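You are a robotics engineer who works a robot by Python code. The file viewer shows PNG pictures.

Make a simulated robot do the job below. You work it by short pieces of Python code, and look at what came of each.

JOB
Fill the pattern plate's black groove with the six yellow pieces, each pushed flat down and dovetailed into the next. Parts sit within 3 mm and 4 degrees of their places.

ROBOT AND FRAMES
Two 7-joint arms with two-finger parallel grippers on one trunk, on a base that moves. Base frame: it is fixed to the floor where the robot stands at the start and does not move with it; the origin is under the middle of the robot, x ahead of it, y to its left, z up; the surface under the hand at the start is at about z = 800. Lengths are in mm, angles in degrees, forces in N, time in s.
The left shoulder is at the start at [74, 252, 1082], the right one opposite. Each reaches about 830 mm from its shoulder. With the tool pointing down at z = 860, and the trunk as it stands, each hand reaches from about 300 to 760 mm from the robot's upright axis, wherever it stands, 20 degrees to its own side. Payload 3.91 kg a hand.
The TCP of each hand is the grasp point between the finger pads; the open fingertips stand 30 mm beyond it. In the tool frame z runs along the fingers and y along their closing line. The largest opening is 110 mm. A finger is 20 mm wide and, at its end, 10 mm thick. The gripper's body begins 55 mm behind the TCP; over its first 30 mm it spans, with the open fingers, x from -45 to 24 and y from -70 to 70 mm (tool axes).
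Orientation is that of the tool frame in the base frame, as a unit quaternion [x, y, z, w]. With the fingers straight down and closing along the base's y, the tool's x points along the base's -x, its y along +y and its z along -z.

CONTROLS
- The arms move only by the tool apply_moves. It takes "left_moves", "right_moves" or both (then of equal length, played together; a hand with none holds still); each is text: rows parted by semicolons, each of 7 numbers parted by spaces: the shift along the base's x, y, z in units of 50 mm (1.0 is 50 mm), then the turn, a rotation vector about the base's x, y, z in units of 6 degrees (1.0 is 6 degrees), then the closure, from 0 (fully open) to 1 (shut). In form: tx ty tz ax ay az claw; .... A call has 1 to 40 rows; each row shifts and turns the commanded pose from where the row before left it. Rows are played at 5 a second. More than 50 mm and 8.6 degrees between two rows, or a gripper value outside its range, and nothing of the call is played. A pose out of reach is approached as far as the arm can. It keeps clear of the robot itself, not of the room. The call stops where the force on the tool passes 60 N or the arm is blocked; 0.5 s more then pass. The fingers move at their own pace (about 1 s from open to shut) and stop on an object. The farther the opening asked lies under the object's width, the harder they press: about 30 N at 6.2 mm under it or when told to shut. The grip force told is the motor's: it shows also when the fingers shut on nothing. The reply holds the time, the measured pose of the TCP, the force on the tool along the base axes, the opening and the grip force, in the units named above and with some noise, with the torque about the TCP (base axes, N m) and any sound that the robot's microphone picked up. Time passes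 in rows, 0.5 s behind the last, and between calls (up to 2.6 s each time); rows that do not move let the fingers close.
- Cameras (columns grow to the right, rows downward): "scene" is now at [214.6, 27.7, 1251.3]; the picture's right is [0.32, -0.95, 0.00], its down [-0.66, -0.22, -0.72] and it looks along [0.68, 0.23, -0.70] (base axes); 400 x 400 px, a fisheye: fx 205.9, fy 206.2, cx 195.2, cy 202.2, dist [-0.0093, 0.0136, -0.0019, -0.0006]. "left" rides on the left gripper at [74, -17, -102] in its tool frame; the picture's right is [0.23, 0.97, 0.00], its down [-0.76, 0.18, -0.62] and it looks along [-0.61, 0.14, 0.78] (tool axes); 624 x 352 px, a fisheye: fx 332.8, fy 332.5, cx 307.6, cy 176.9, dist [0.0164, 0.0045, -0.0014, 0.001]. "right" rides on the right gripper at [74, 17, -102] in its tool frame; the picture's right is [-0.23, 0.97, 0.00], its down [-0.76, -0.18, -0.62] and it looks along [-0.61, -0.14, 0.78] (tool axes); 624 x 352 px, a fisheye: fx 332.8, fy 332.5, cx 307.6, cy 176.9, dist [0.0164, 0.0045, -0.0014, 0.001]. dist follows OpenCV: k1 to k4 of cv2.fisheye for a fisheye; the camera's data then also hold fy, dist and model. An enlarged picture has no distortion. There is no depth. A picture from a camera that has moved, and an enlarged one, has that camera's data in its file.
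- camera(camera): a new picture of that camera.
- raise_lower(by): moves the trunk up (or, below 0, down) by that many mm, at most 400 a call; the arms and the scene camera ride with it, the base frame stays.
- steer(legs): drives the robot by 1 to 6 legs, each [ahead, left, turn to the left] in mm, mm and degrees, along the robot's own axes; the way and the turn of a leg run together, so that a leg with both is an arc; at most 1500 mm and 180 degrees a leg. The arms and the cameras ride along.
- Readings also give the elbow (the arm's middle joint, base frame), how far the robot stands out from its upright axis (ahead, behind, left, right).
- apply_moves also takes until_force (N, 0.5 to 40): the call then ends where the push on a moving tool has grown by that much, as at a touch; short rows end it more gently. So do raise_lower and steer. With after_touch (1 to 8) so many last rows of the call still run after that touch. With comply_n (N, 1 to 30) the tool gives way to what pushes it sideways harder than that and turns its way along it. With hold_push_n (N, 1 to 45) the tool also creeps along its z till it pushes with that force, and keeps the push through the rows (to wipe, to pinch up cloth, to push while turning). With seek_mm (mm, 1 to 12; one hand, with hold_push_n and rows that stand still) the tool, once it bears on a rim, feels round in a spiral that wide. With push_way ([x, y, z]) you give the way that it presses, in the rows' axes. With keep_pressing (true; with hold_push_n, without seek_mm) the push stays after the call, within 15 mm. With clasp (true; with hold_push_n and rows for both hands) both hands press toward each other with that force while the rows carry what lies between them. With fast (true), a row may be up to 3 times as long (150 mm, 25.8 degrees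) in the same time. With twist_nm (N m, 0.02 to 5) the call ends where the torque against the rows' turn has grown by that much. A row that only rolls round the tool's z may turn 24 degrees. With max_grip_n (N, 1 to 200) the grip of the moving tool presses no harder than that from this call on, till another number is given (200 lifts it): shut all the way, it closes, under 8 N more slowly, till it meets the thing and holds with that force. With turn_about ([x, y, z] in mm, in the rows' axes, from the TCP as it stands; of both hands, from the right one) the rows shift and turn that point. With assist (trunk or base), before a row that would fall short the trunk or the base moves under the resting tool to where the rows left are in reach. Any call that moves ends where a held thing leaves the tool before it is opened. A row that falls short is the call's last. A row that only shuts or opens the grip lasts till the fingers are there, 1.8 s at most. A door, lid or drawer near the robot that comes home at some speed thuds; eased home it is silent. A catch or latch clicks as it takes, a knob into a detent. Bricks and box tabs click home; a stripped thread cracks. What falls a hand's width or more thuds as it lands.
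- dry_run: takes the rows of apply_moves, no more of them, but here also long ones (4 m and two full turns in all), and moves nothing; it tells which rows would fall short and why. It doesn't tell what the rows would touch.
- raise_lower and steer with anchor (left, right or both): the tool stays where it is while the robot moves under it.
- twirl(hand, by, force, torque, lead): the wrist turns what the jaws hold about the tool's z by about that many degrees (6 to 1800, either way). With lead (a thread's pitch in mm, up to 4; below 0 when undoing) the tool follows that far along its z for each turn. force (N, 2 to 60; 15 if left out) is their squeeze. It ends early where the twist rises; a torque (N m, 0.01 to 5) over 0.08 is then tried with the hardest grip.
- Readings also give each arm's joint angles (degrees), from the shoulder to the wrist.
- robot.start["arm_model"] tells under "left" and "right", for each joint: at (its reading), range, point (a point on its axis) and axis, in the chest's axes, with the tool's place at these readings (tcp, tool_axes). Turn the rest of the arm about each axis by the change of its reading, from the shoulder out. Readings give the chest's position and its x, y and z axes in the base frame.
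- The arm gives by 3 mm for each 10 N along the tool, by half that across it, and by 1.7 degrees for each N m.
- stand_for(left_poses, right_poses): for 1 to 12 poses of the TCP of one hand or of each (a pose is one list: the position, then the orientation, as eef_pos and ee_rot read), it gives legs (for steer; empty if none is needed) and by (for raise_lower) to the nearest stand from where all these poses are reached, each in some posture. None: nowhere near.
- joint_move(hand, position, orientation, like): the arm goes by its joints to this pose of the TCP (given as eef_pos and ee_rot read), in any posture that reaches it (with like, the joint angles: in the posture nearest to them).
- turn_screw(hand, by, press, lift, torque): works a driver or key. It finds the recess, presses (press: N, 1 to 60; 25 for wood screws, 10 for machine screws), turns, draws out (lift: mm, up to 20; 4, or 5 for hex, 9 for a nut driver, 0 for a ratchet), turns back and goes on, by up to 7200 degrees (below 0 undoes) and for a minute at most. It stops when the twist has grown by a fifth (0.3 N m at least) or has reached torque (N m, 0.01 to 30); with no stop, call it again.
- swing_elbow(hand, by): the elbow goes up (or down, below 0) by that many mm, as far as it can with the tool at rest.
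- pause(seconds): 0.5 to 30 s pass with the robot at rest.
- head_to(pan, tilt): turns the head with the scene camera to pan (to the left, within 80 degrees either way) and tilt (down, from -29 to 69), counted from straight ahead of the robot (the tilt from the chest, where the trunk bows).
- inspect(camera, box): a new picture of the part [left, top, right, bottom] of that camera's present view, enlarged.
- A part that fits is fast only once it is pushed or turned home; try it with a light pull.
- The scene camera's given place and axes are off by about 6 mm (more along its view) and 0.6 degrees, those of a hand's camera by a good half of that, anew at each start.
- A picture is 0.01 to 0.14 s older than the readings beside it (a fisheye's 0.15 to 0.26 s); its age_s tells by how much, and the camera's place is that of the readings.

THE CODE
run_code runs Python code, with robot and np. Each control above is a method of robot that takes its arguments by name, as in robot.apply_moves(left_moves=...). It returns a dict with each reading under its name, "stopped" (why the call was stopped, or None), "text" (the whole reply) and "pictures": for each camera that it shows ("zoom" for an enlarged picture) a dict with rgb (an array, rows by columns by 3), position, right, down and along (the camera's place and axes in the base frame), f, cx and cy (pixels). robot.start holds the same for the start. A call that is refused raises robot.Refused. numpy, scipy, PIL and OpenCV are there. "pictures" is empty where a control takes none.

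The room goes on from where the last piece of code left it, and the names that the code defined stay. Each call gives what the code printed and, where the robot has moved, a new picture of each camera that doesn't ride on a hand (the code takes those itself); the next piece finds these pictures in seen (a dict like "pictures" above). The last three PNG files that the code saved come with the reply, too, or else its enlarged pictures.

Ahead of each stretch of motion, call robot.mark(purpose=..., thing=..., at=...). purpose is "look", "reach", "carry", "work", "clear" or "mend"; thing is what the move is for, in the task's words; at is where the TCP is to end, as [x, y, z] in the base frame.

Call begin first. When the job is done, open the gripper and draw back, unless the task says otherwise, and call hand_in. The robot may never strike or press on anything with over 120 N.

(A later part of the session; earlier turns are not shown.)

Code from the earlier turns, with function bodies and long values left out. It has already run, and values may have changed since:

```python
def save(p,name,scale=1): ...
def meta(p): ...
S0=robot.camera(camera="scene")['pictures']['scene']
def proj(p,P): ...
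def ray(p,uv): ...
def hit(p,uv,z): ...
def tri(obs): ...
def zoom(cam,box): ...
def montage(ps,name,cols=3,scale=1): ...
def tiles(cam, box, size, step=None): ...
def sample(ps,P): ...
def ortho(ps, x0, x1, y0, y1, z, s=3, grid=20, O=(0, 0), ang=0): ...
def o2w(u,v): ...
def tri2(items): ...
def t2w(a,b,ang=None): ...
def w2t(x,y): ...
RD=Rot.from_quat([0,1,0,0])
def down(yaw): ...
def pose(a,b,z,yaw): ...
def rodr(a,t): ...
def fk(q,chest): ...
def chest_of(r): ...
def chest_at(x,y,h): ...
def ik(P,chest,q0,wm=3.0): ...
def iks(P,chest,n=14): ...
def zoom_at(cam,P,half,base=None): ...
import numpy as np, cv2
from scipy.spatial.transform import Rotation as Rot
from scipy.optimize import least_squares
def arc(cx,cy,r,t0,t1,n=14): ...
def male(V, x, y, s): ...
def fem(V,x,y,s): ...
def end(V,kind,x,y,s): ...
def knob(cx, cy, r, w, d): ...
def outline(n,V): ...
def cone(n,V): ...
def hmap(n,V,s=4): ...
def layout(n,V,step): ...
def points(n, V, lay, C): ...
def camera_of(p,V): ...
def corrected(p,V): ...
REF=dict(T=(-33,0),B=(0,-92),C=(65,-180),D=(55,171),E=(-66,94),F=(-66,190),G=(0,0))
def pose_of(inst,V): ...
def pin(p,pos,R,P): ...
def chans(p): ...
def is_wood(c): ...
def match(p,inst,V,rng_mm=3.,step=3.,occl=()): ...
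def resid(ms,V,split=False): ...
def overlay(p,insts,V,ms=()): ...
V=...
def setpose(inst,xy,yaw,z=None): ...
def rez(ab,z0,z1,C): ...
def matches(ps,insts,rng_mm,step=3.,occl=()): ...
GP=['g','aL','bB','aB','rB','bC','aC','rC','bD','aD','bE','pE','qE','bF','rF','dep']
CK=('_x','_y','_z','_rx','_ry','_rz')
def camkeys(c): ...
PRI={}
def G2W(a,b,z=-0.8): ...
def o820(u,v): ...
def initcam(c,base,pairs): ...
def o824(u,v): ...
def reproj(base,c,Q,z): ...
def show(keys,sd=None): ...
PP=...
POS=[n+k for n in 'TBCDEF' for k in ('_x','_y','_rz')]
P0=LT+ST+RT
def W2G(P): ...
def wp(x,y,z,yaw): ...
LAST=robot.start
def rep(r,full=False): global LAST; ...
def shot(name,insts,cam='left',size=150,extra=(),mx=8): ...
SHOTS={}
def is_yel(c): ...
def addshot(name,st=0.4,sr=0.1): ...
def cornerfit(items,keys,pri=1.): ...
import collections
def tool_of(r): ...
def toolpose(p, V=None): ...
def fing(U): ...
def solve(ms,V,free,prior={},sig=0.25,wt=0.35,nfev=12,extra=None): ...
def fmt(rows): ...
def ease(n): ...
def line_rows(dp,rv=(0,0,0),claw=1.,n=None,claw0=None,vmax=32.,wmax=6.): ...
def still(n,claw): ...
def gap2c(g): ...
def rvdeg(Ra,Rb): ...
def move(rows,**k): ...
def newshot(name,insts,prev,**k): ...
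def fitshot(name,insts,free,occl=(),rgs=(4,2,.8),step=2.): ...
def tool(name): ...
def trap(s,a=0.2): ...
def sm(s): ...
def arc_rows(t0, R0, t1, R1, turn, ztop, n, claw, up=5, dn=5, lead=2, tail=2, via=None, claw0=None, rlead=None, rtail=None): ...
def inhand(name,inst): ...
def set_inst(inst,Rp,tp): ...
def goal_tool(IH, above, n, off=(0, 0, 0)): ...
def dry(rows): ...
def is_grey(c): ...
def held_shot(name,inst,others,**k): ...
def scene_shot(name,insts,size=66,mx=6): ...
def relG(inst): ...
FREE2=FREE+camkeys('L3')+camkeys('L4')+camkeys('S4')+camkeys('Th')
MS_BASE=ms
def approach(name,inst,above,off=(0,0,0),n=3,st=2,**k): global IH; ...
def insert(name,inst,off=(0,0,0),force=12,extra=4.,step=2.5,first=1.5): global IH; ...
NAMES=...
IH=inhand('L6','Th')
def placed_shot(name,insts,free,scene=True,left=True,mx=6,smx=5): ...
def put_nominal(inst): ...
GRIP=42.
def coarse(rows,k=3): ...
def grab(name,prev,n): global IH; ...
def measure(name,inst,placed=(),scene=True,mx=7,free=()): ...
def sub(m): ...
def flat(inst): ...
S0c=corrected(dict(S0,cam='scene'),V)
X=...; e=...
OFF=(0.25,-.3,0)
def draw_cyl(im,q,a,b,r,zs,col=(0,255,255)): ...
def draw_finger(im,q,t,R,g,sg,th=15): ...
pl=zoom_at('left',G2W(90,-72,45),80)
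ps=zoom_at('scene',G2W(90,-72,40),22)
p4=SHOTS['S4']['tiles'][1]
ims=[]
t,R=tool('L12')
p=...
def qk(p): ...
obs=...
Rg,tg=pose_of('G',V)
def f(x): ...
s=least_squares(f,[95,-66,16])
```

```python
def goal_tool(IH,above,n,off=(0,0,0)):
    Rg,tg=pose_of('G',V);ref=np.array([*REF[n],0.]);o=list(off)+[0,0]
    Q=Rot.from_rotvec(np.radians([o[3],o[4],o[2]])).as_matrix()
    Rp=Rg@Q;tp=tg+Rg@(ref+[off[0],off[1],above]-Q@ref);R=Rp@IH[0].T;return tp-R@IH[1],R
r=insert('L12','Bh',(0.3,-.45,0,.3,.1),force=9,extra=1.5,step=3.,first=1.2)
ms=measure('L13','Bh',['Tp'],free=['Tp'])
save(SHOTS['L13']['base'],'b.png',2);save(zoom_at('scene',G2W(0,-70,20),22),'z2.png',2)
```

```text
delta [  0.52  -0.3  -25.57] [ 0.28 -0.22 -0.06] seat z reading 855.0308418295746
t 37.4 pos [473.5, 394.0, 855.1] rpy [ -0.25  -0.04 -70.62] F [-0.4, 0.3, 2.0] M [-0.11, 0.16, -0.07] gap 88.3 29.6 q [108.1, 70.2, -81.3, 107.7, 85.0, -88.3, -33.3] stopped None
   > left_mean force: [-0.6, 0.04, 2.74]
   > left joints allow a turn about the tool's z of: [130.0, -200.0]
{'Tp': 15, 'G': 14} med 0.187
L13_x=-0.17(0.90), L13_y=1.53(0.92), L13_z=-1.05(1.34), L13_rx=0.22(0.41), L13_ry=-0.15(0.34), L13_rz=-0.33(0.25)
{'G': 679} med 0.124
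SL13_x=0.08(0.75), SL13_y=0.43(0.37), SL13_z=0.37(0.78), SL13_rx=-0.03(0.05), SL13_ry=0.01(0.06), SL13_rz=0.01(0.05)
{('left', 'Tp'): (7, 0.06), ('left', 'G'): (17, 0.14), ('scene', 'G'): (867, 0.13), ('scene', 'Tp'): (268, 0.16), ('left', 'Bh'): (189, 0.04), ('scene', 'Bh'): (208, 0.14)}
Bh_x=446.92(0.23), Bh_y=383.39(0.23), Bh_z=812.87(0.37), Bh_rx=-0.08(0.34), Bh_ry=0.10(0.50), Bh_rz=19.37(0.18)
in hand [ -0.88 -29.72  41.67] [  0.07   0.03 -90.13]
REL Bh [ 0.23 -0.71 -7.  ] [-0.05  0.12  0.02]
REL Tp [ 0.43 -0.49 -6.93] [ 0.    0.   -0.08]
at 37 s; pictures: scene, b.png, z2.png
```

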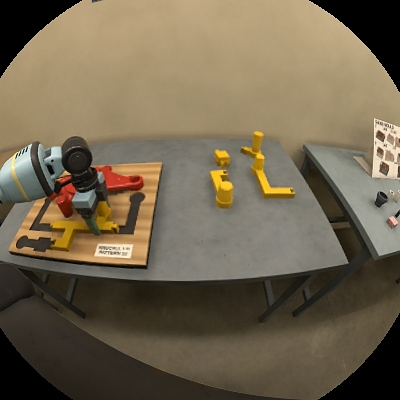

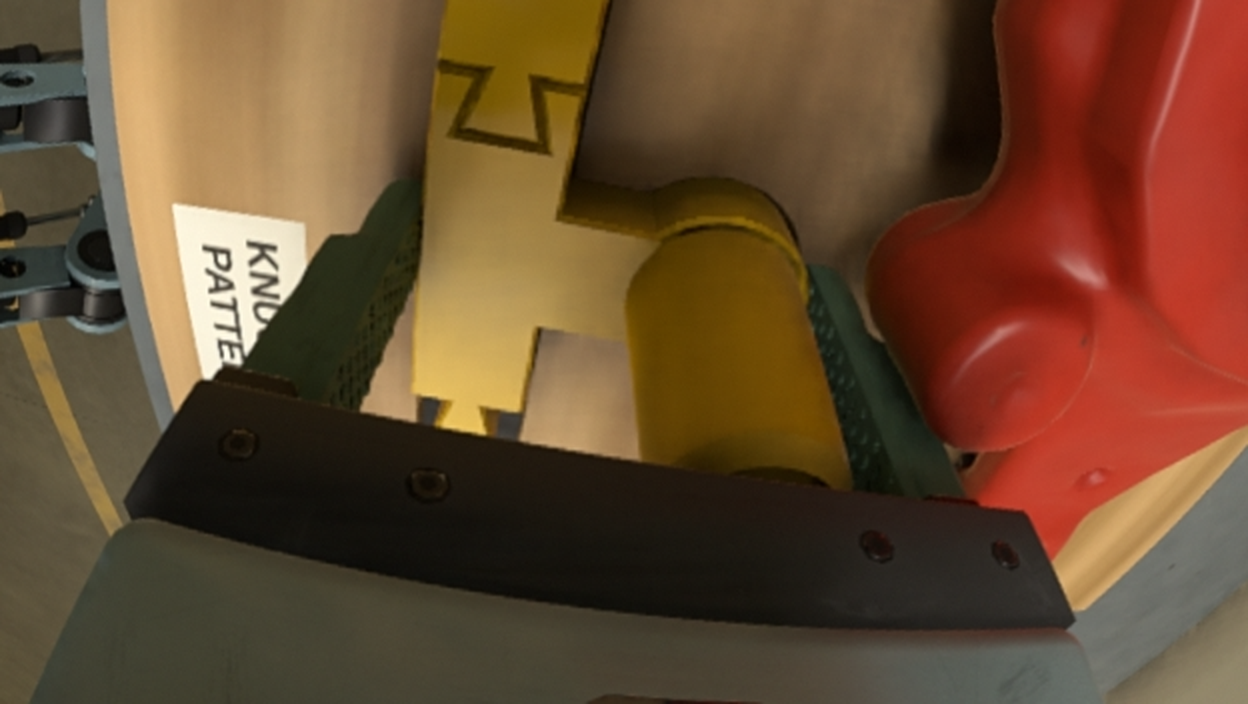

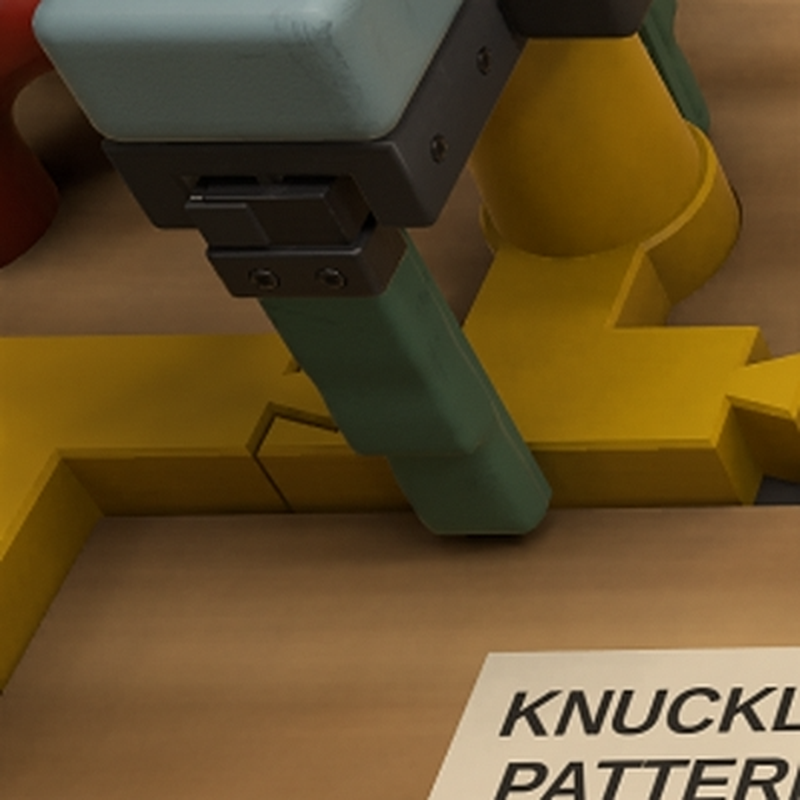

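```python
set_inst('Bp',*pose_of('Bh',V));flat('Bp')
Rg,tg=pose_of('G',V);eb=Rg[:,1];ea=Rg[:,0]
robot.mark(purpose="clear",thing=NAMES['B'],at=[483,365,965])
r=move(still(1,gap2c(92.6)))
rows=[[*(-eb*3/50+[0,0,2/50]),0,0,0,gap2c(92.6)],[*(-eb*4/50+[0,0,8/50]),0,0,0,gap2c(98)]]
rows+=[[*(-eb*db/50+[0,0,dz/50]),0,0,0,gap2c(98)] for db,dz in ((4,18),(5,26),(6,28),(5,20),(3,8))]
r=move(rows+still(1,gap2c(98)))
ms=placed_shot('L14',['Tp','Bp'],['Tp','Bp'])
def B(n): return corrected(SHOTS[n]['base'],V)
for nm,a,b in [('right knee',(1050,345),(575,395)),('left knee',(945,320),(390,325))]:
    print(nm,tri([(B('L8'),np.array(a)/2),(B('L1'),np.array(b)/2)]))
save(SHOTS['L14']['base'],'b.png',2)
```

```text
t 38.0 pos [473.0, 393.0, 853.1] rpy [ -0.13   0.19 -70.62] F [1.0, -2.3, -0.1] M [-0.02, 0.02, -0.1] gap 92.2 0.0 q [107.9, 70.2, -81.4, 107.7, 84.9, -88.1, -33.4] stopped None
   > left_mean force: [-0.07, -0.81, 0.82]
   > left joints allow a turn about the tool's z of: [130.0, -200.0]
t 39.9 pos [484.1, 364.1, 962.7] rpy [  0.09   0.07 -70.72] F [0.4, 0.7, -0.7] M [-0.01, 0.0, -0.03] gap 98.2 0.0 q [119.7, 65.1, -76.2, 106.7, 93.1, -102.3, -28.9] stopped None
   > left joints allow a turn about the tool's z of: [140.0, -200.0]
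{'G': 312} med 0.089
L14_x=-0.49(1.30), L14_y=0.01(1.12), L14_z=-0.03(0.92), L14_rx=-0.07(0.23), L14_ry=-0.16(0.25), L14_rz=-0.15(0.14)
{'G': 914} med 0.107
SL14_x=0.08(0.70), SL14_y=-0.21(0.35), SL14_z=0.05(0.69), SL14_rx=0.01(0.05), SL14_ry=0.00(0.05), SL14_rz=-0.01(0.04)
{('left', 'G'): (311, 0.1), ('scene', 'G'): (1187, 0.11), ('left', 'Bp'): (153, 0.04), ('scene', 'Tp'): (789, 0.21), ('scene', 'Bp'): (364, 0.1)}
REL Tp [ 18.12  19.96 -28.97] [ 0.32 -4.17  0.02] [0.5  1.2  1.08 0.18 0.24 0.13]
REL Bp [ 0.18 -0.95 -7.04] [-0.03 -0.13  0.02] [0.18 0.18 0.22 0.17 0.26 0.15]
right knee (array([272.64,  -9.93, 698.31]), [29.56856049776296, 29.5685604977629])
left knee (array([ 91.08, 121.87, 437.08]), [15.197888160918549, 15.197888160918634])
at 40 s; pictures: scene, b.png
```

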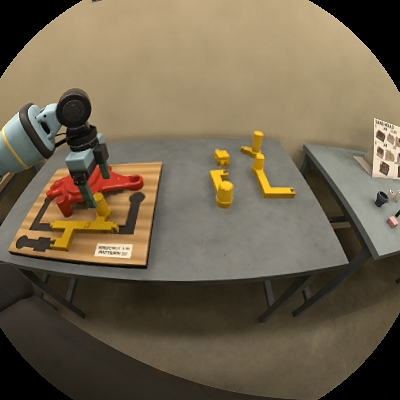

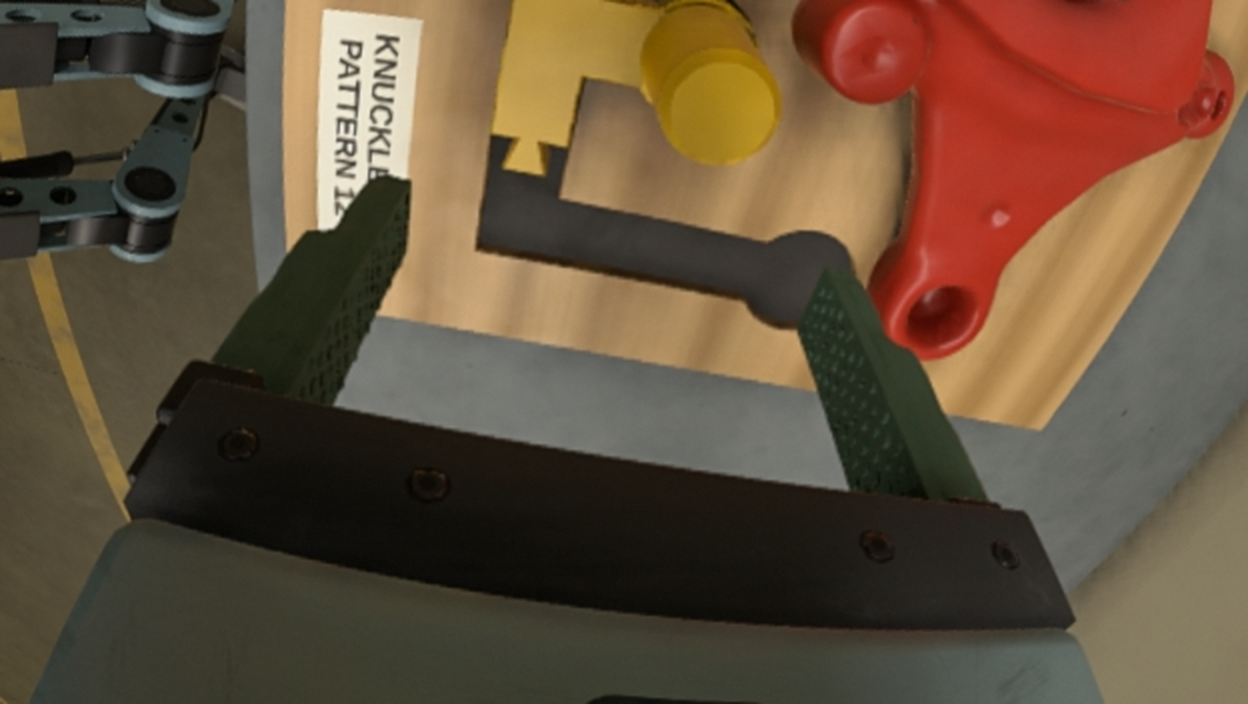

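```python
def placed_shot(name,insts,free,scene=True,left=True,mx=6,smx=5,full=(),again=False):
    tl=[];fr=[]
    if left:
        if not again: addshot(name,2.,.5);shot(name,['G']+list(insts),size=190,mx=mx)
        tl+=SHOTS[name]['tiles'];fitshot(name,['G'],camkeys(name),occl=insts,rgs=(5,2,.8),step=3.);fr+=camkeys(name)
    if scene:
        if not again: scene_shot('S'+name,['G']+list(insts),mx=smx)
        tl+=SHOTS['S'+name]['tiles'];fitshot('S'+name,['G'],camkeys('S'+name),occl=insts,step=4.);fr+=camkeys('S'+name)
    for i in free: fr+=camkeys(i) if i in full else [i+'_x',i+'_y',i+'_rz']
    for rg in (1.5,.7):
        ms=matches(tl,['G'],.8,3.,insts)+matches(tl,insts,rg,2.,insts)
        ms=[sub(m) if m['p']['cam']=='scene' else m for m in ms];ms=[m for m in ms if len(m['idx'])]
        sd=solve(ms,V,fr,PRI,sig=max(.25,rg/4))
    rs=resid(ms,V,True);d=collections.defaultdict(list)
    for m,x in zip(ms,rs): d[m['p']['cam'],m['inst']]+=list(x)
    print({k:(len(x),round(float(np.median(np.abs(x))),2)) for k,x in d.items()})
    for i in free: print('REL',i,*relG(i),np.array([sd.get(k,0) for k in camkeys(i)]))
    return ms
put_nominal('Tp');flat('Bp');ms=placed_shot('L14',['Tp','Bp'],['Tp','Bp'],again=True)
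save(zoom_at('scene',G2W(-10,-40,10),36),'z.png',2)
RC,tC=pose_of('C',V);gC=RC@np.array([55,V['bC'],0])+tC;gC[2]=V['zt']+GRIP
robot.mark(purpose="reach",thing=NAMES['C'],at=list(map(float,gC)))
r=robot.steer(legs=[[160,-80,0]]);rep(r,True)
```

```text
{'G': 312} med 0.094
L14_x=-0.48(1.30), L14_y=0.02(1.12), L14_z=-0.02(0.92), L14_rx=-0.07(0.23), L14_ry=-0.16(0.25), L14_rz=-0.15(0.14)
{'G': 914} med 0.105
SL14_x=0.08(0.70), SL14_y=-0.21(0.35), SL14_z=0.04(0.69), SL14_rx=0.01(0.05), SL14_ry=0.00(0.05), SL14_rz=-0.01(0.04)
{('left', 'G'): (313, 0.08), ('scene', 'G'): (1182, 0.11), ('left', 'Bp'): (150, 0.04), ('scene', 'Tp'): (486, 0.13), ('scene', 'Bp'): (198, 0.14)}
REL Tp [ 0.32 -0.53 -6.93] [ 0.    0.   -0.13] [0.1  0.18 0.   0.   0.   0.1 ]
REL Bp [ 0.14 -0.87 -6.93] [0.   0.   0.06] [0.12 0.15 0.   0.   0.   0.14]
clock: 41.8
left_eef_pos: [646.5, 284.9, 964.1]
left_ee_rot: [0.579, 0.816, 0.001, 0.0]
left_force: [1.2, -0.5, -0.3]
left_moment: [0.01, 0.01, 0.0]
left_finger_gap: 98.2
left_finger_force: 0.0
left_joint angles: [119.7, 65.1, -76.2, 106.7, 93.1, -102.3, -28.9]
left_elbow: [402.4, 460.6, 1086.1]
right_eef_pos: [558.4, -368.3, 1154.2]
right_ee_rot: [0.002, 1.0, 0.001, 0.0]
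right_force: [-0.3, 0.3, -0.1]
right_moment: [0.02, 0.01, -0.02]
right_finger_gap: 109.6
right_finger_force: 0.1
right_joint angles: [153.9, 56.8, -82.4, 109.7, -58.7, 115.3, -118.5]
right_elbow: [405.8, -592.7, 1197.9]
trunk travel left (down, up): [-347.0, 167.0]
robot x, y, heading: [160.0, -75.6, -0.0]
stands out: [549.0, 307.0, 613.0, 585.0]
chest position: [217.0, -78.5, 1093.7]
chest axes: [[0.8574, 0.0001, -0.5147], [0.0001, 1.0, 0.0003], [0.5147, -0.0003, 0.8574]]
head pan, tilt: [18.7, 44.2]
at 42 s; pictures: scene, z.png
```

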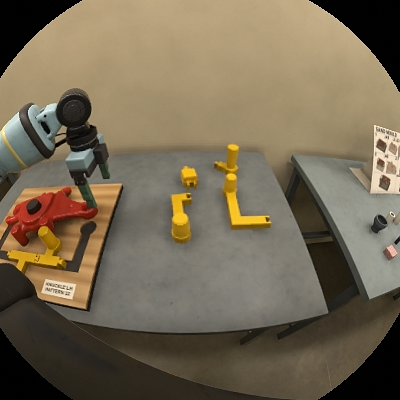

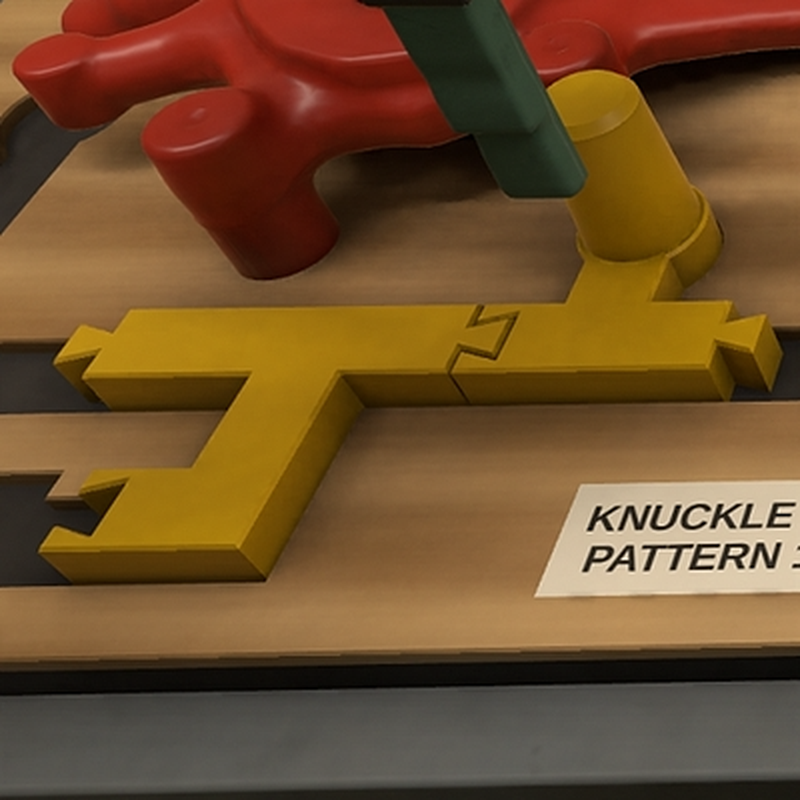

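```python
s=scene_shot('S15',['G','C','D','E','F'],size=56,mx=12)
_=fitshot('S15',['G','C','D','E','F','Bp'],camkeys('S15'),occl=['C','D','E','F','Tp','Bp'],step=4.)
for k in CK: PRI['S15'+k]=(0,.15 if 'r' in k else 1.)
EXTRA=[]
for it in range(2):
    EXTRA=matches(s,['G'],.8,5.,['Tp','Bp'])+matches(s,'CDEF',1.,3.,'CDEF')+matches(SHOTS['L8']['tiles']+SHOTS['L9']['tiles'],'B',.7,2.)
    FREE3=FREE2+camkeys('S15')+camkeys('L8')+camkeys('L9')
    keep={i:(pose_of('G',V),pose_of(i,V)) for i in ('Tp','Bp')}
    MSB=[m for m in MS_BASE if m['inst']!='Th']
    ms=[sub(m) if m['p']['cam']=='scene' else m for m in MSB+EXTRA];ms=[m for m in ms if len(m['idx'])]
    sd=solve(ms,V,[k for k in FREE3 if not k.startswith('Th')],PRI,nfev=8,extra=fing)
    for i,((Rg0,tg0),(Rp,tp)) in keep.items():
        Rg,tg=pose_of('G',V);set_inst(i,Rg@Rg0.T@Rp,Rg@Rg0.T@(tp-tg0)+tg);flat(i)
show(POS+PP+GP+['G_x','G_y','G_z','G_rz']+camkeys('S15')+camkeys('left'),sd)
RC,tC=pose_of('C',V);gC=RC@np.array([55,V['bC'],0])+tC;gC[2]=V['zt']+GRIP
def cur():
    return toolpose(robot.camera(camera='left')['pictures']['left'])
t,R=cur();R1=down(V['C_rz']).as_matrix();t1=np.array([gC[0],gC[1],918])
rows=arc_rows(t,R,t1,R1,-82,t[2],12,gap2c(52),up=1,dn=8,lead=0,tail=0,claw0=gap2c(98))+still(2,gap2c(52))
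IHc=(R1.T@RC,R1.T@(tC-gC));t2,R2=goal_tool(IHc,28,'C');print(gC,t2)
dry(coarse(rows)+[[0,0,-1.6,0,0,0,.5]]+coarse(arc_rows(gC,R1,t2,R2,172,925,28,1.))+[[0,0,-.7,0,0,0,1]])
montage([overlay(p,['C','D','E','F','G','Bp'],V) for p in s[:9]],'m1.png',3,1.1)
```

```text
{'G': 549, 'Bp': 286, 'C': 135, 'E': 156, 'D': 340, 'F': 147} med 0.157
S15_x=-2.47(0.19), S15_y=-0.33(0.18), S15_z=0.76(0.22), S15_rx=-0.06(0.02), S15_ry=-0.04(0.02), S15_rz=0.05(0.01)
T_x=503.62(0.42), T_y=112.31(0.44), T_rz=201.74(0.10), B_x=617.53(0.62), B_y=-65.84(0.72), B_rz=186.14(0.12), C_x=735.03(0.83), C_y=115.51(0.66), C_rz=207.65(0.10), D_x=810.80(0.81), D_y=-25.22(0.89), D_rz=19.52(0.10), E_x=905.24(1.01), E_y=144.35(0.79), E_rz=122.04(0.23), F_x=1011.02(1.14), F_y=20.29(0.90), F_rz=171.37(0.51), zt=797.51(0.77), H=23.97(0.08), w=14.65(0.03), mn=4.50(0.23), mh=8.51(0.22), ml=12.99(0.15), fn=5.49(0.25), fh=9.46(0.28), fl=12.96(0.13), T0=-49.71(0.20), T1=69.61(0.23), T2=44.80(0.21), B0=-134.81(0.28), B1=-50.56(0.20), C1=-135.69(0.32), D0=70.84(0.39), E0=45.09(0.58), E1=139.74(0.51), F0=140.93(0.42), uE=22.32(0.37), vE=23.12(1.28), hE=40.32(0.81), rD=22.57(0.11), k0B=19.97(0.18), k1B=16.76(0.13), hB=84.23(0.26), k0C=23.06(0.25), k1C=19.62(0.22), hC=74.23(0.41), k0D=19.82(0.23), k1D=16.61(0.22), hD=74.34(0.38), k0F=15.92(0.26), k1F=19.49(0.21), hF=108.35(0.30), g=0.78(0.03), aL=-65.06(0.11), bB=-92.18(0.18), aB=51.90(0.11), rB=22.66(0.06), bC=-180.25(0.30), aC=127.79(0.24), rC=25.60(0.07), bD=170.34(0.33), aD=133.73(0.30), bE=95.21(0.24), pE=24.69(0.07), qE=24.57(0.16), bF=190.30(0.37), rF=25.70(0.08), dep=6.97(0.05), G_x=415.48(0.56), G_y=470.99(0.60), G_z=820.41(0.77), G_rz=19.51(0.08), S15_x=-1.72(0.38), S15_y=0.05(0.37), S15_z=0.86(0.37), S15_rx=-0.06(0.03), S15_ry=0.00(0.03), S15_rz=0.07(0.02), left_x=0.17(0.32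), left_y=0.96(0.33), left_z=-4.20(0.69), left_rx=0.43(0.10), left_ry=-0.23(0.10), left_rz=0.03(0.07)
turn -81.7 maxstep 24.4 mm 7.7 deg
[743.77 120.37 839.51] [527.53 319.46 890.41]
turn 171.9 maxstep 25.3 mm 8.1 deg
every row is in reach
at 42 s; pictures: scene, m1.png
```

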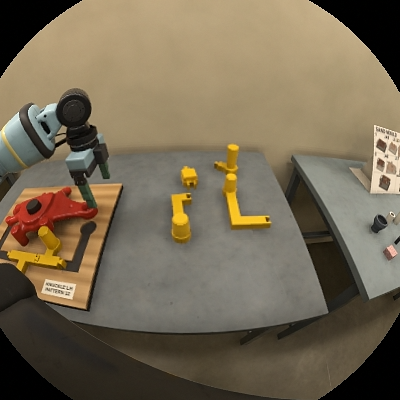

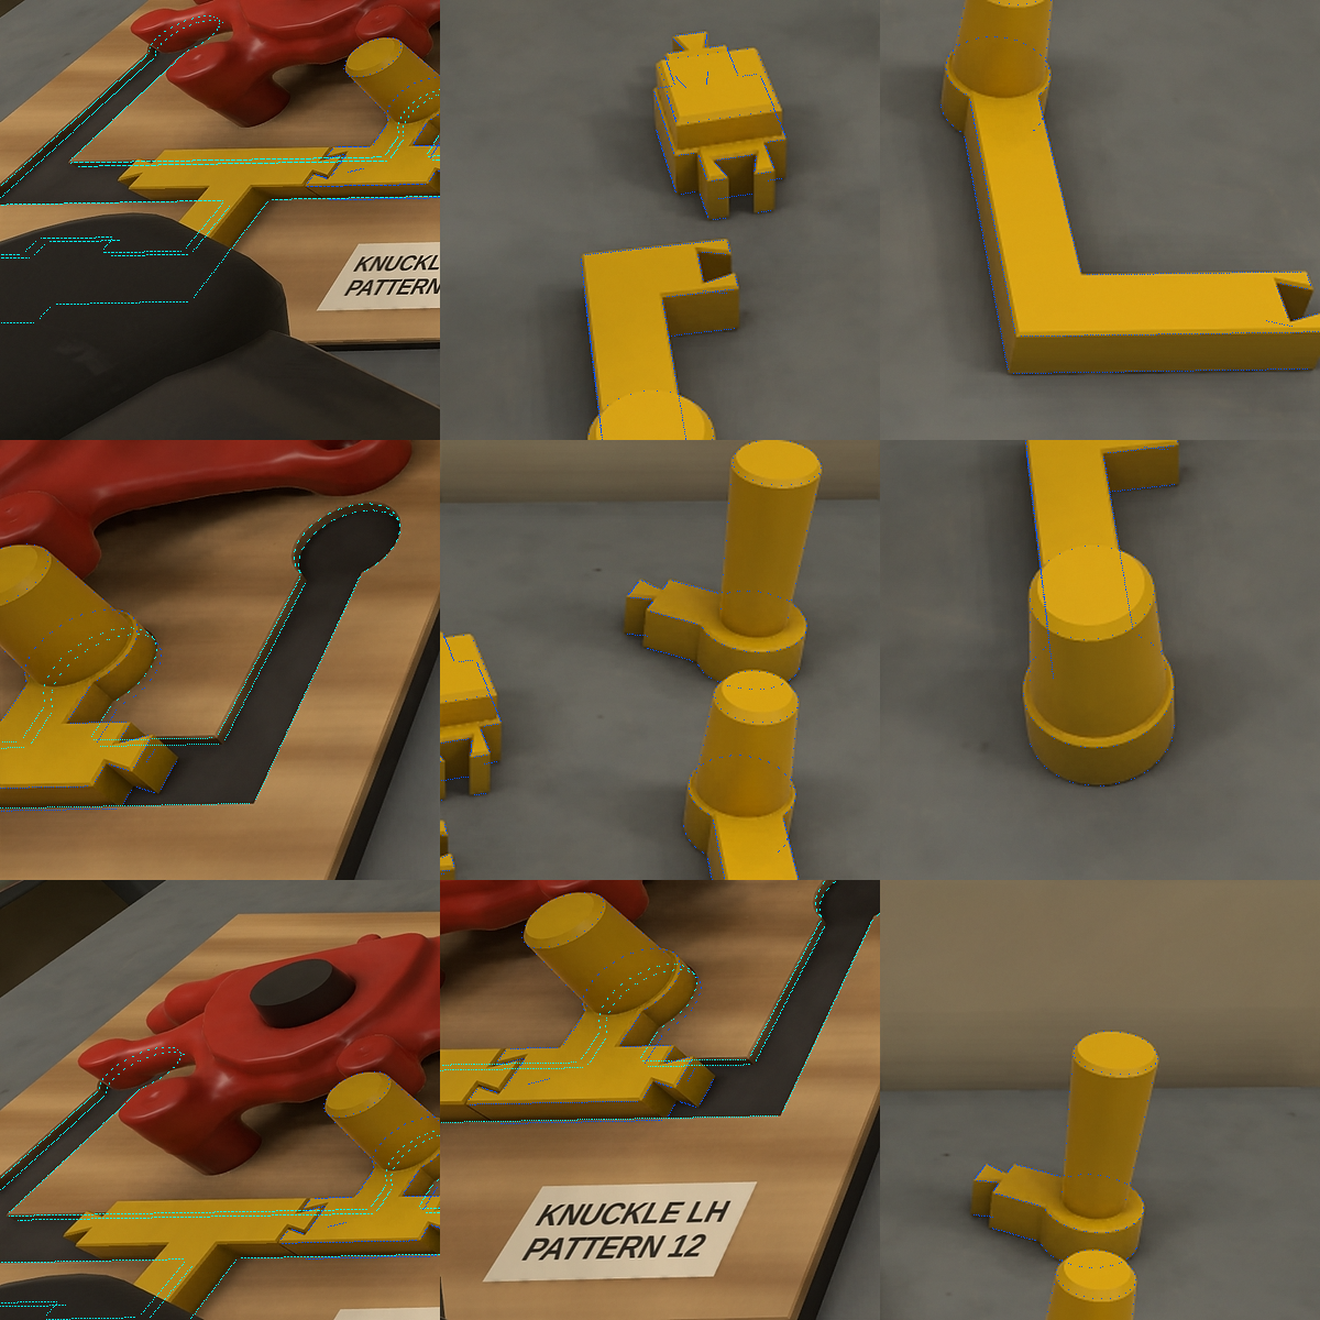

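```python
from scipy.spatial import cKDTree
from scipy.ndimage import binary_erosion
ga,gb,gz=np.arange(30,310,2.),np.arange(-215,205,2.),np.arange(2,100,2.)
VOX=np.stack(np.meshgrid(ga,gb,gz,indexing='ij'),-1);ALIVE=np.ones(VOX.shape[:3],bool)
def carve(p):
    q=corrected(p,V);c=cv2.GaussianBlur(p['rgb'].astype(np.float32),(0,0),.7)
    s=(c[...,0]-c[...,2])/(c[...,0]+c[...,2]+1);gr=c[...,1]/(c[...,0]+1)
    m=(s>0.22)&(s<0.5)&(gr>0.6)&(gr<.88)&(c[...,0]>45);m=binary_erosion(m,iterations=1)
    Rg,tg=pose_of('G',V);idx=np.where(ALIVE);W=VOX[idx]@Rg.T+tg;uv=np.round(proj(q,W)).astype(int);h,w=m.shape
    # the groove's floor counts as free too
    go=np.zeros((h,w),np.uint8);o=outline('G',V);o=np.concatenate([np.linspace(a,b,8,endpoint=False) for a,b in zip(o,np.roll(o,-1,0))]);Wo=np.c_[o,np.zeros(len(o))]@Rg.T+tg
    if p['shot'] in ('scene0','left0','right0','S15') and (((Wo-q['position'])@q['along'])>5).all():
        cv2.fillPoly(go,[np.round(proj(q,Wo)).astype(np.int32)],1);go=cv2.dilate(go,np.ones((9,9),np.uint8));m|=(go>0)&(gr>.6)&(gr<1.02)&(c[...,0]>30)
    ok=(uv[:,0]>=0)&(uv[:,1]>=0)&(uv[:,0]<w)&(uv[:,1]<h)&(((W-q['position'])@q['along'])>5)
    kill=np.zeros(len(W),bool);kill[ok]=m[uv[ok,1],uv[ok,0]];ALIVE[tuple(i[kill] for i in idx)]=False
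for p in P0+SHOTS['S4']['tiles']+SHOTS['S15']['tiles']+[SHOTS[k]['base'] for k in ('L11','L12','L13','L14')]: carve(p)
# known heights cap the parts that no picture frees
ALIVE&=(VOX[...,2]<=68)|((np.hypot(VOX[...,0]-142,VOX[...,1]-1)<32)&(VOX[...,2]<=88))
ALIVE&=(VOX[...,0]<285)&(VOX[...,1]>-200)&(VOX[...,1]<170)
hm=(ALIVE*VOX[...,2]).max(2)
im=cv2.applyColorMap((hm[::-1,::-1]*2.8).astype(np.uint8),cv2.COLORMAP_JET)[...,::-1];im=cv2.resize(im,None,fx=6,fy=6,interpolation=cv2.INTER_NEAREST)
im=np.vstack([im,np.zeros((400,im.shape[1],3),np.uint8)])
o=outline('G',V);cv2.polylines(im,[np.round(np.c_[(gb[-1]+1-o[:,1])*3,(ga[-1]+1-o[:,0])*3]).astype(np.int32)],True,(255,255,255),1);save(im,'hull.png')
def piece_cloud(n):
    o=outline(n,V);I,F=layout(n,V,3.);p=np.r_[o,o[I]+(np.roll(o,-1,0)-o)[I]*F[:,None]]
    out=[np.c_[p,np.full(len(p),z)] for z in np.linspace(0,V['H'],7)]
    f=hmap(n,V);g=np.stack(np.meshgrid(np.arange(o[:,0].min(),o[:,0].max(),3),np.arange(o[:,1].min(),o[:,1].max(),3)),-1).reshape(-1,2);h=f(g);out+=[np.c_[g,h][h>0],np.c_[g,0*h][h>0]]
    c=cone(n,V)
    if c:
        th=np.linspace(0,2*np.pi,40)
        for s in np.linspace(0,1,20): r=c[2]+s*(c[3]-c[2]);out.append(np.c_[c[0]+r*np.cos(th),c[1]+r*np.sin(th),np.full(40,V['H']+s*(c[4]-V['H']))])
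    return np.concatenate(out)
def box(x0,x1,y0,y1,z0,z1,s=3.):
    ax=[np.linspace(a,b,max(2,int(abs(b-a)/s)+1)) for a,b in ((x0,x1),(y0,y1),(z0,z1))];g=np.stack(np.meshgrid(*ax,indexing='ij'),-1);m=np.ones(g.shape[:3],bool);m[1:-1,1:-1,1:-1]=False;return g[m]
def hand_cloud(g):
    o=[box(-45,24,-70,70,-85,-55,5),box(55,100,-42,8,-130,-85,5)]
    for s in (1,-1): o+=[box(-10,10,s*g/2,s*(g/2+10),10,32),box(-10,10,s*g/2,s*(g/2+16),-42,10),box(-13,13,s*g/2,s*(g/2+20),-55,-40)]
    return np.concatenate(o)
def obstacles(insts):
    Rg,tg=pose_of('G',V);o={'casting':cKDTree(VOX[ALIVE&~binary_erosion(ALIVE)]@Rg.T+tg),'plate':cKDTree(box(-106,330,-240,240,-23,0,4)@Rg.T+tg)}
    for i in insts: R,t=pose_of(i,V);o[i]=cKDTree(piece_cloud(i[0])@R.T+t)
    return o
def clearance(t,R,rows,insts,held=None,gap=None,skip=0):
    O=obstacles(insts);best={};t=t.copy();R=R.copy()
    pc=piece_cloud(held[0])@held[1][0].T+held[1][1] if held else None
    for k,row in enumerate(rows):
        hc=hand_cloud(gap if gap else 110*(1-row[6]))
        for h in range(2):
            t=t+np.array(row[:3])*25;R=Rot.from_rotvec(np.radians(row[3:6])*3).as_matrix()@R
            if k<skip: continue
            for nm,c in (('hand',hc),('piece',pc)):
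                if c is None: continue
                W=c@R.T+t
                for on,tr in O.items():
                    d=tr.query(W,distance_upper_bound=40)[0].min()
                    if d<best.get((nm,on),(40,))[0]: best[nm,on]=(round(float(d),1),k)
    print(best)
clearance(t,R,rows+line_rows(gC-t1,claw=gap2c(52),n=5),['C','D','E','F','Bp','Tp'])
rows2=arc_rows(gC,R1,t2,R2,172,935,30,1.,up=6,dn=6,lead=4,tail=1,rlead=3,rtail=3)
clearance(gC,R1,rows2+line_rows([0,0,-35],n=3),['D','E','F','Bp','Tp'],('C',IHc),29.4)
```

```text
{('hand', 'C'): (11.4, 18)}
turn 171.9 maxstep 23.0 mm 8.1 deg
{('piece', 'E'): (37.7, 0), ('piece', 'casting'): (0.1, 29), ('hand', 'casting'): (21.1, 22), ('piece', 'Bp'): (0.1, 32), ('piece', 'plate'): (1.1, 32), ('hand', 'Bp'): (12.8, 32), ('hand', 'plate'): (3.1, 32)}
at 42 s; pictures: hull.png
```

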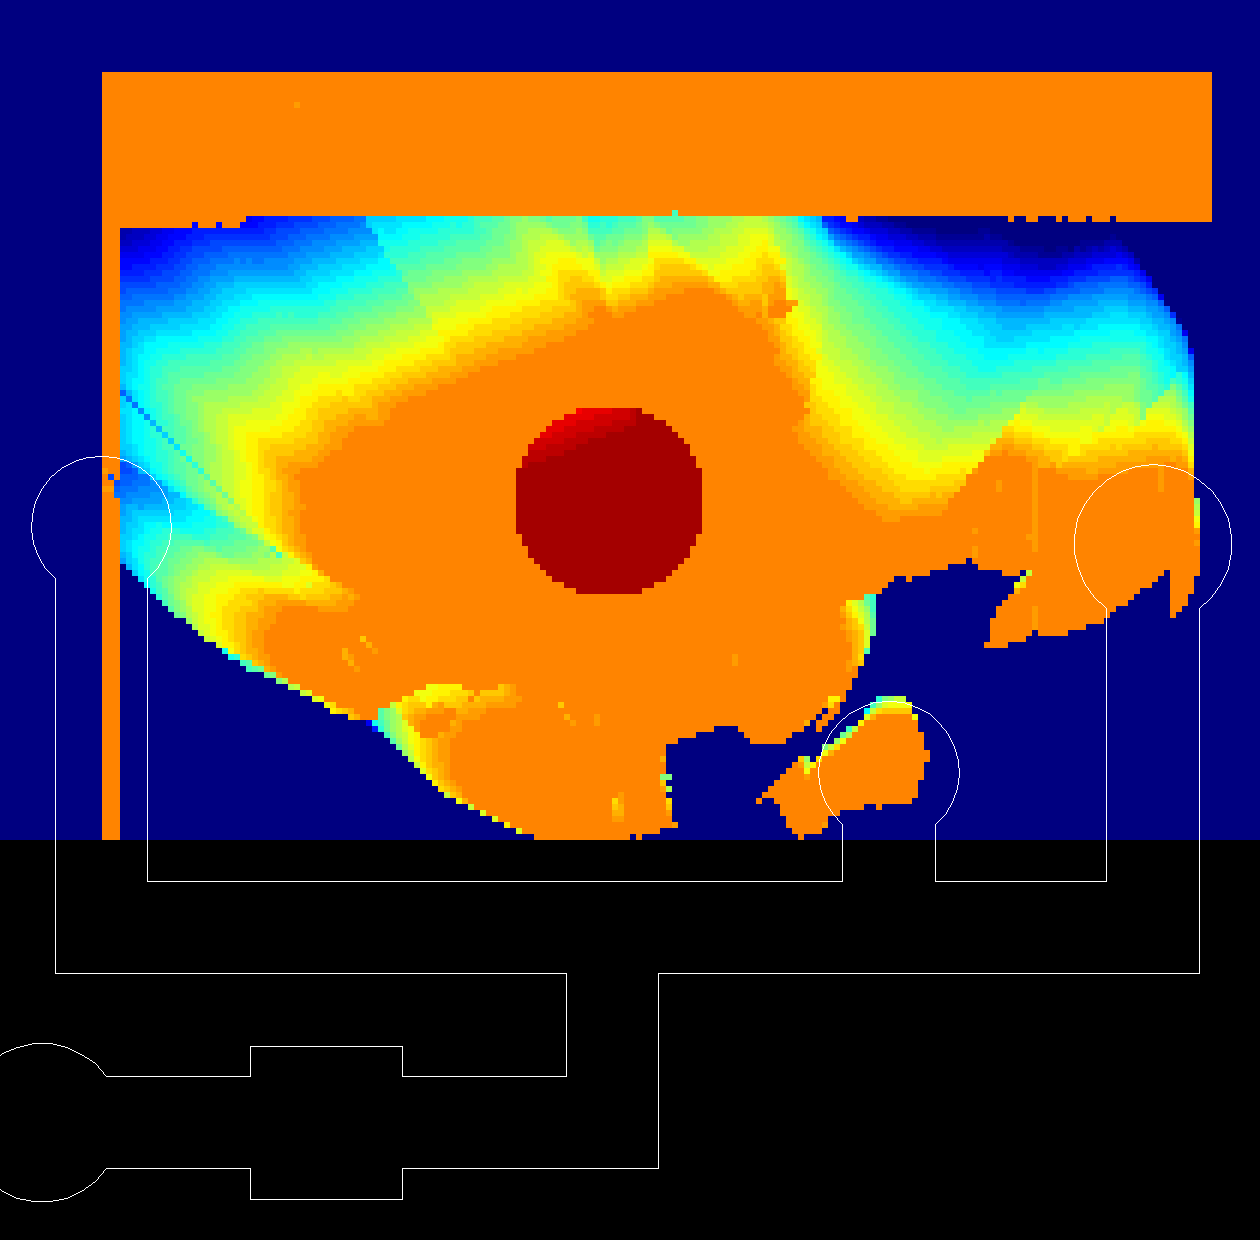

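```python
def cyl(a,b,r,h):
    th=np.linspace(0,2*np.pi,int(2*r)+8);o=[np.c_[a+r*np.cos(th),b+r*np.sin(th),np.full(len(th),z)] for z in np.linspace(0,h,int(h/3))]
    return np.concatenate(o+[np.c_[a+q*np.cos(th),b+q*np.sin(th),np.full(len(th),h)] for q in np.arange(0,r,3)])
CAST=np.concatenate([cyl(188,-166.6,28,31),box(150,220,-150,-50,0,50),cyl(145,1,80,64),cyl(142,1,28,86),cyl(94.5,-65.7,17,64),cyl(62.4,46.1,18,64),cyl(111,131,16,53),cyl(177,137,21,42),box(100,200,60,125,0,55)])
def obstacles(insts):
    Rg,tg=pose_of('G',V);o={'casting':cKDTree(CAST@Rg.T+tg),'plate':cKDTree(box(-106,330,-240,240,-23,0,4)@Rg.T+tg)}
    for i in insts: R,t=pose_of(i,V);o[i]=cKDTree(piece_cloud(i[0])@R.T+t)
    return o
r=move(rows)
def look(name,n,goal,Rg_,size=150):
    addshot(name,2.5,.5);s=shot(name,n,size=size,mx=4)
    ms=fitshot(name,n,camkeys(name),rgs=(6,2,.8))
    t,R=tool(name);print('to go',goal-t,rvdeg(R,Rg_))
    save(SHOTS[name]['base'],'b.png',1.5);montage([overlay(p,n,V,ms) for p in s[:4]],'m1.png',2,.8)
look('L16','C',gC,R1)
```

```text
t 44.6 pos [744.6, 119.0, 918.5] rpy [  -0.14   -0.08 -152.34] F [0.1, 0.8, 0.7] M [-0.02, 0.01, -0.02] gap 51.7 0.1 q [116.8, 33.8, -79.3, 84.5, 85.8, -98.3, -102.2] stopped None
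   > left_mean force: [-0.22, 0.32, 0.36]
   > left joints allow a turn about the tool's z of: [70.0, -270.0]
{'C': 168} med 0.036
L16_x=-0.38(1.15), L16_y=-0.29(0.89), L16_z=-0.83(0.97), L16_rx=0.03(0.26), L16_ry=-0.17(0.31), L16_rz=-0.13(0.12)
to go [ -0.33   1.48 -77.53] [-0.09 -0.06  0.01]
at 45 s; pictures: scene, b.png, m1.png
```

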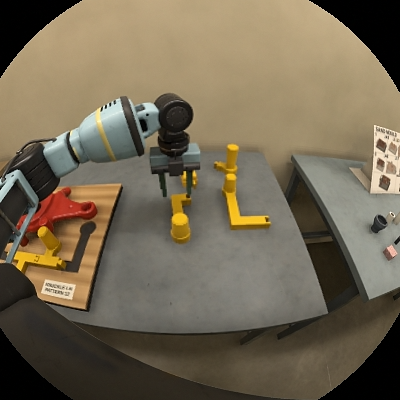

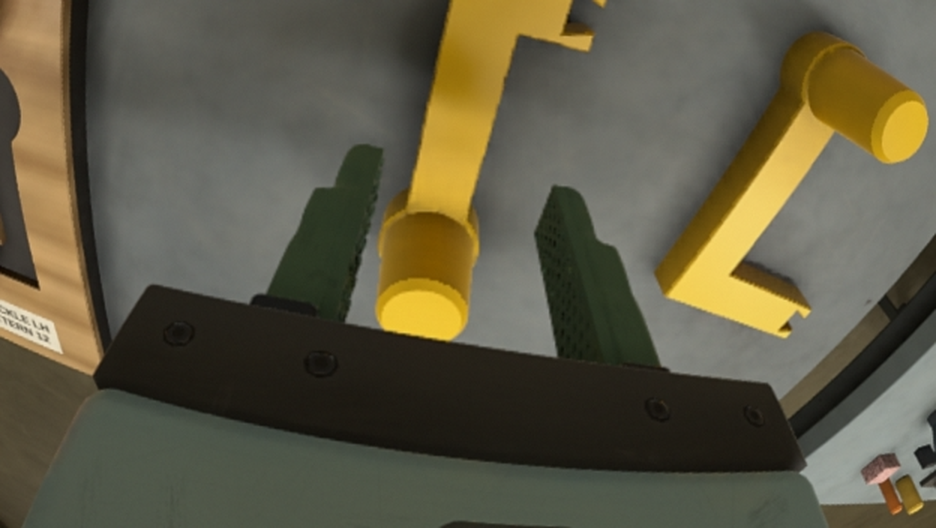

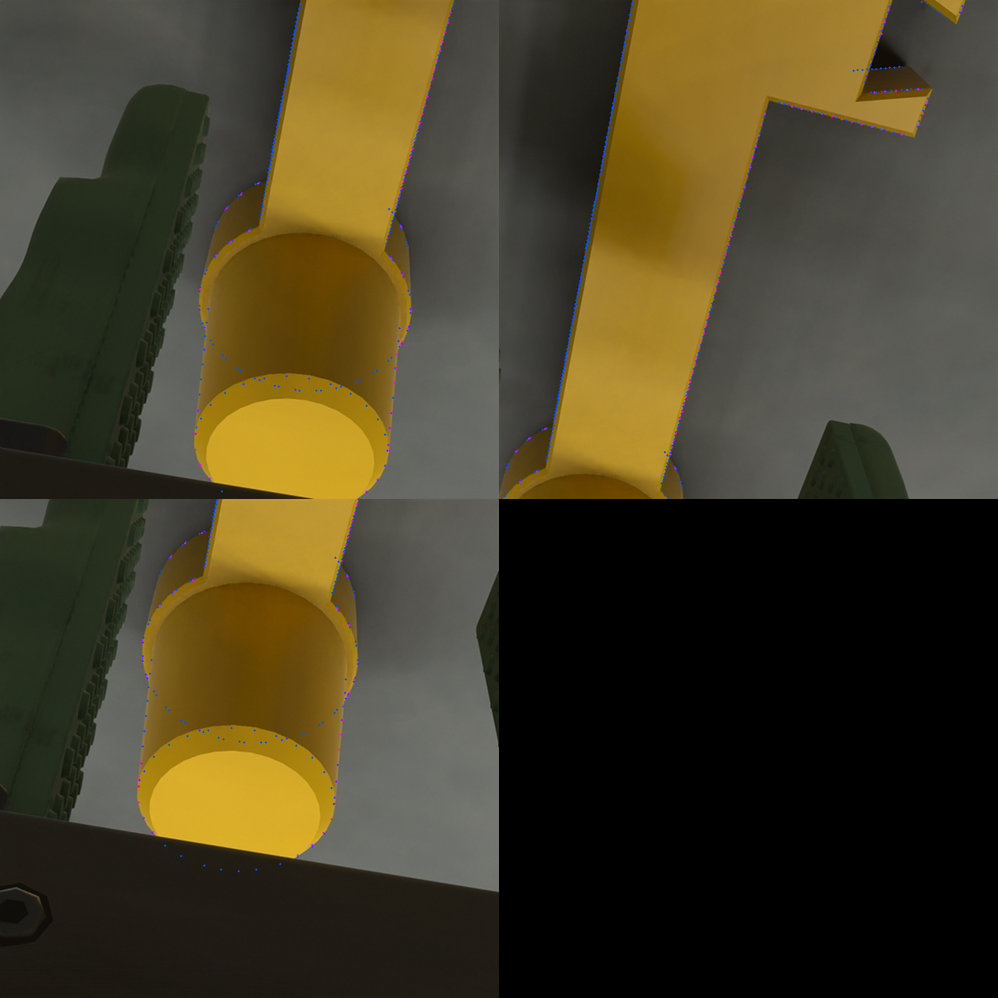

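```python
t,R=tool('L16')
r=move(line_rows(gC-t,rvdeg(R,R1),gap2c(52),n=5)+still(2,gap2c(52)))
s=newshot('L17','C','L16',size=190,mx=4);ms=fitshot('L17','C',camkeys('L17'))
t,R=tool('L17');print('to go',gC-t,rvdeg(R,R1))
if np.abs(gC-t).max()<2:
    grab('L18','L17','C')
    t,R=tool('L18');t1,R1=goal_tool(IH,36,'C',(-1,-1,0))
    rows=arc_rows(t,R,t1,R1,172,920,28,1.,up=6,dn=5,lead=3,tail=1,rlead=2,rtail=3);dry(rows)
    clearance(t,R,rows,['D','E','F','Bp','Tp'],('C',IH),29.4)
```

```text
t 46.3 pos [746.0, 123.5, 840.1] rpy [   0.22   -0.06 -152.09] F [-0.1, -0.2, 0.3] M [-0.02, -0.03, 0.0] gap 51.7 0.1 q [110.1, 34.5, -82.5, 84.3, 81.2, -90.3, -103.1] stopped None
   > left_mean force: [-0.34, 0.02, 0.11]
   > left joints allow a turn about the tool's z of: [70.0, -280.0]
{'C': 213} med 0.060
L17_x=0.37(0.53), L17_y=-0.55(0.55), L17_z=1.19(0.69), L17_rx=-0.10(0.24), L17_ry=-0.23(0.21), L17_rz=0.07(0.15)
to go [-1.68 -2.75 -1.57] [ 0.53  0.18 -0.19]
at 46 s; pictures: scene, 330_zoom.png, 331_zoom.png, 332_zoom.png
```

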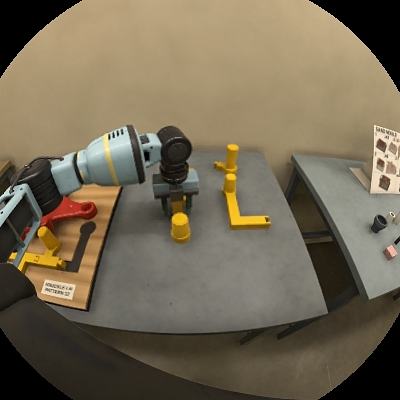

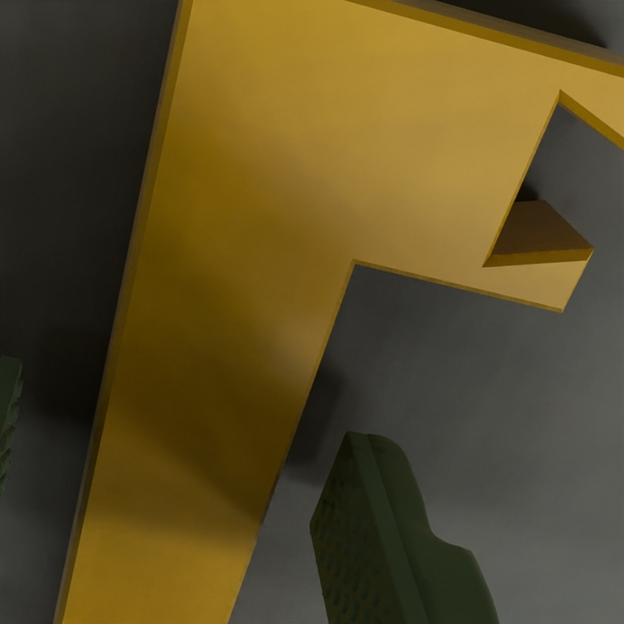

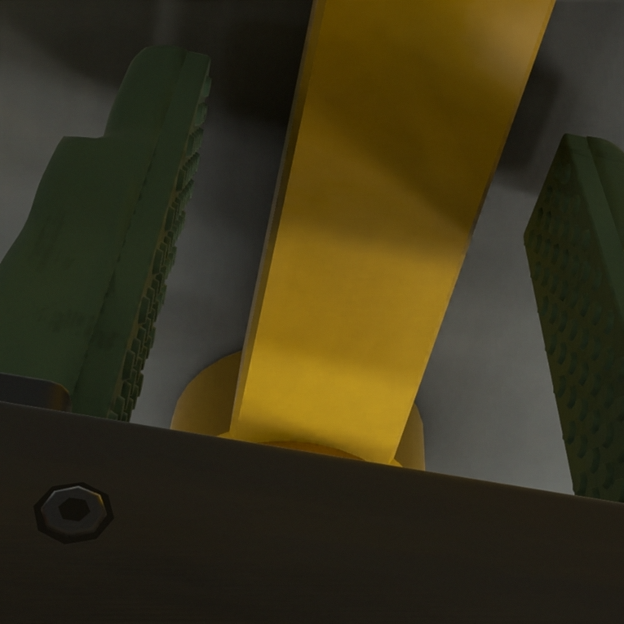

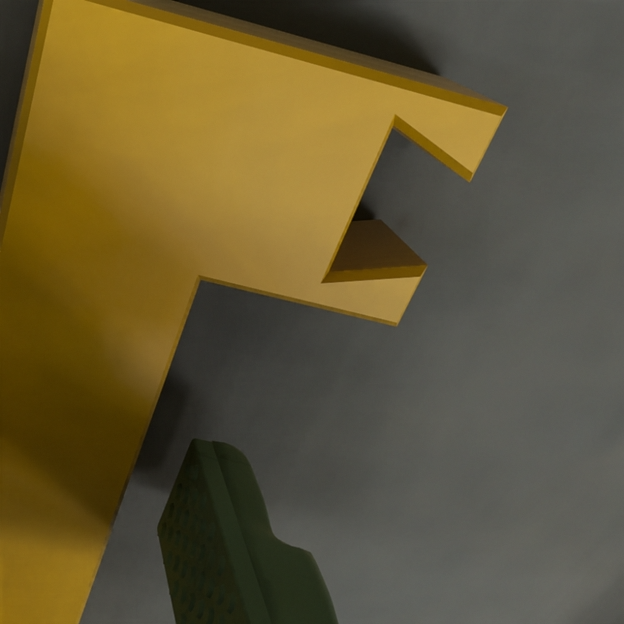

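```python
def grab(name,prev,n,d=None,rv=(0,0,0),**k):
    global IH
    I=inhand(prev,n)
    if d is None: r=move(still(1,1.),**k)
    else: r=move([[*(np.array(d)/50),*(np.array(rv)/6),gap2c(LAST['left_finger_gap']-8)]]+still(3,1.),**k)
    s=newshot(name,n,prev,size=190,mx=4);inst=n+'h';set_inst(inst,*pose_of(n,V))
    ms=fitshot(name,[inst],camkeys(inst),step=1.5)
    IH=inhand(name,inst);print('in hand',IH[0]@np.array([*REF[n],0])+IH[1],Rot.from_matrix(IH[0]@RD.as_matrix().T).as_euler('xyz',degrees=True))
    save(SHOTS[name]['base'],'b.png',1.5)
grab('L18','L17','C',gC-t,rvdeg(R,R1)*.6)
t,R=tool('L18');t1,R1=goal_tool(IH,36,'C',(-1,-1,0))
rows=arc_rows(t,R,t1,R1,172,920,28,1.,up=6,dn=5,lead=3,tail=1,rlead=2,rtail=3);dry(rows)
clearance(t,R,rows,['D','E','F','Bp','Tp'],('C',IH),29.4)
```

```text
t 47.4 pos [744.2, 119.6, 839.2] rpy [  -0.22    0.05 -152.23] F [-0.8, 0.2, 2.7] M [0.02, -0.03, -0.02] gap 28.7 29.7 q [110.1, 34.0, -82.7, 84.5, 81.0, -90.5, -102.4] stopped None
   > left_mean force: [-0.53, 0.78, 2.56]
   > left joints allow a turn about the tool's z of: [70.0, -280.0]
{'Ch': 171} med 0.020
Ch_x=738.44(0.39), Ch_y=113.61(1.11), Ch_z=796.96(1.56), Ch_rx=-0.05(2.21), Ch_ry=-1.67(0.60), Ch_rz=-152.07(0.33)
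in hand [-8.32  1.04 42.88] [-0.75  1.33 -0.07]
turn 171.6 maxstep 19.3 mm 8.5 deg
every row is in reach
{('piece', 'E'): (35.4, 0), ('piece', 'casting'): (10.6, 27), ('piece', 'Bp'): (19.0, 27), ('piece', 'plate'): (36.0, 27)}
at 47 s; pictures: scene, b.png
```

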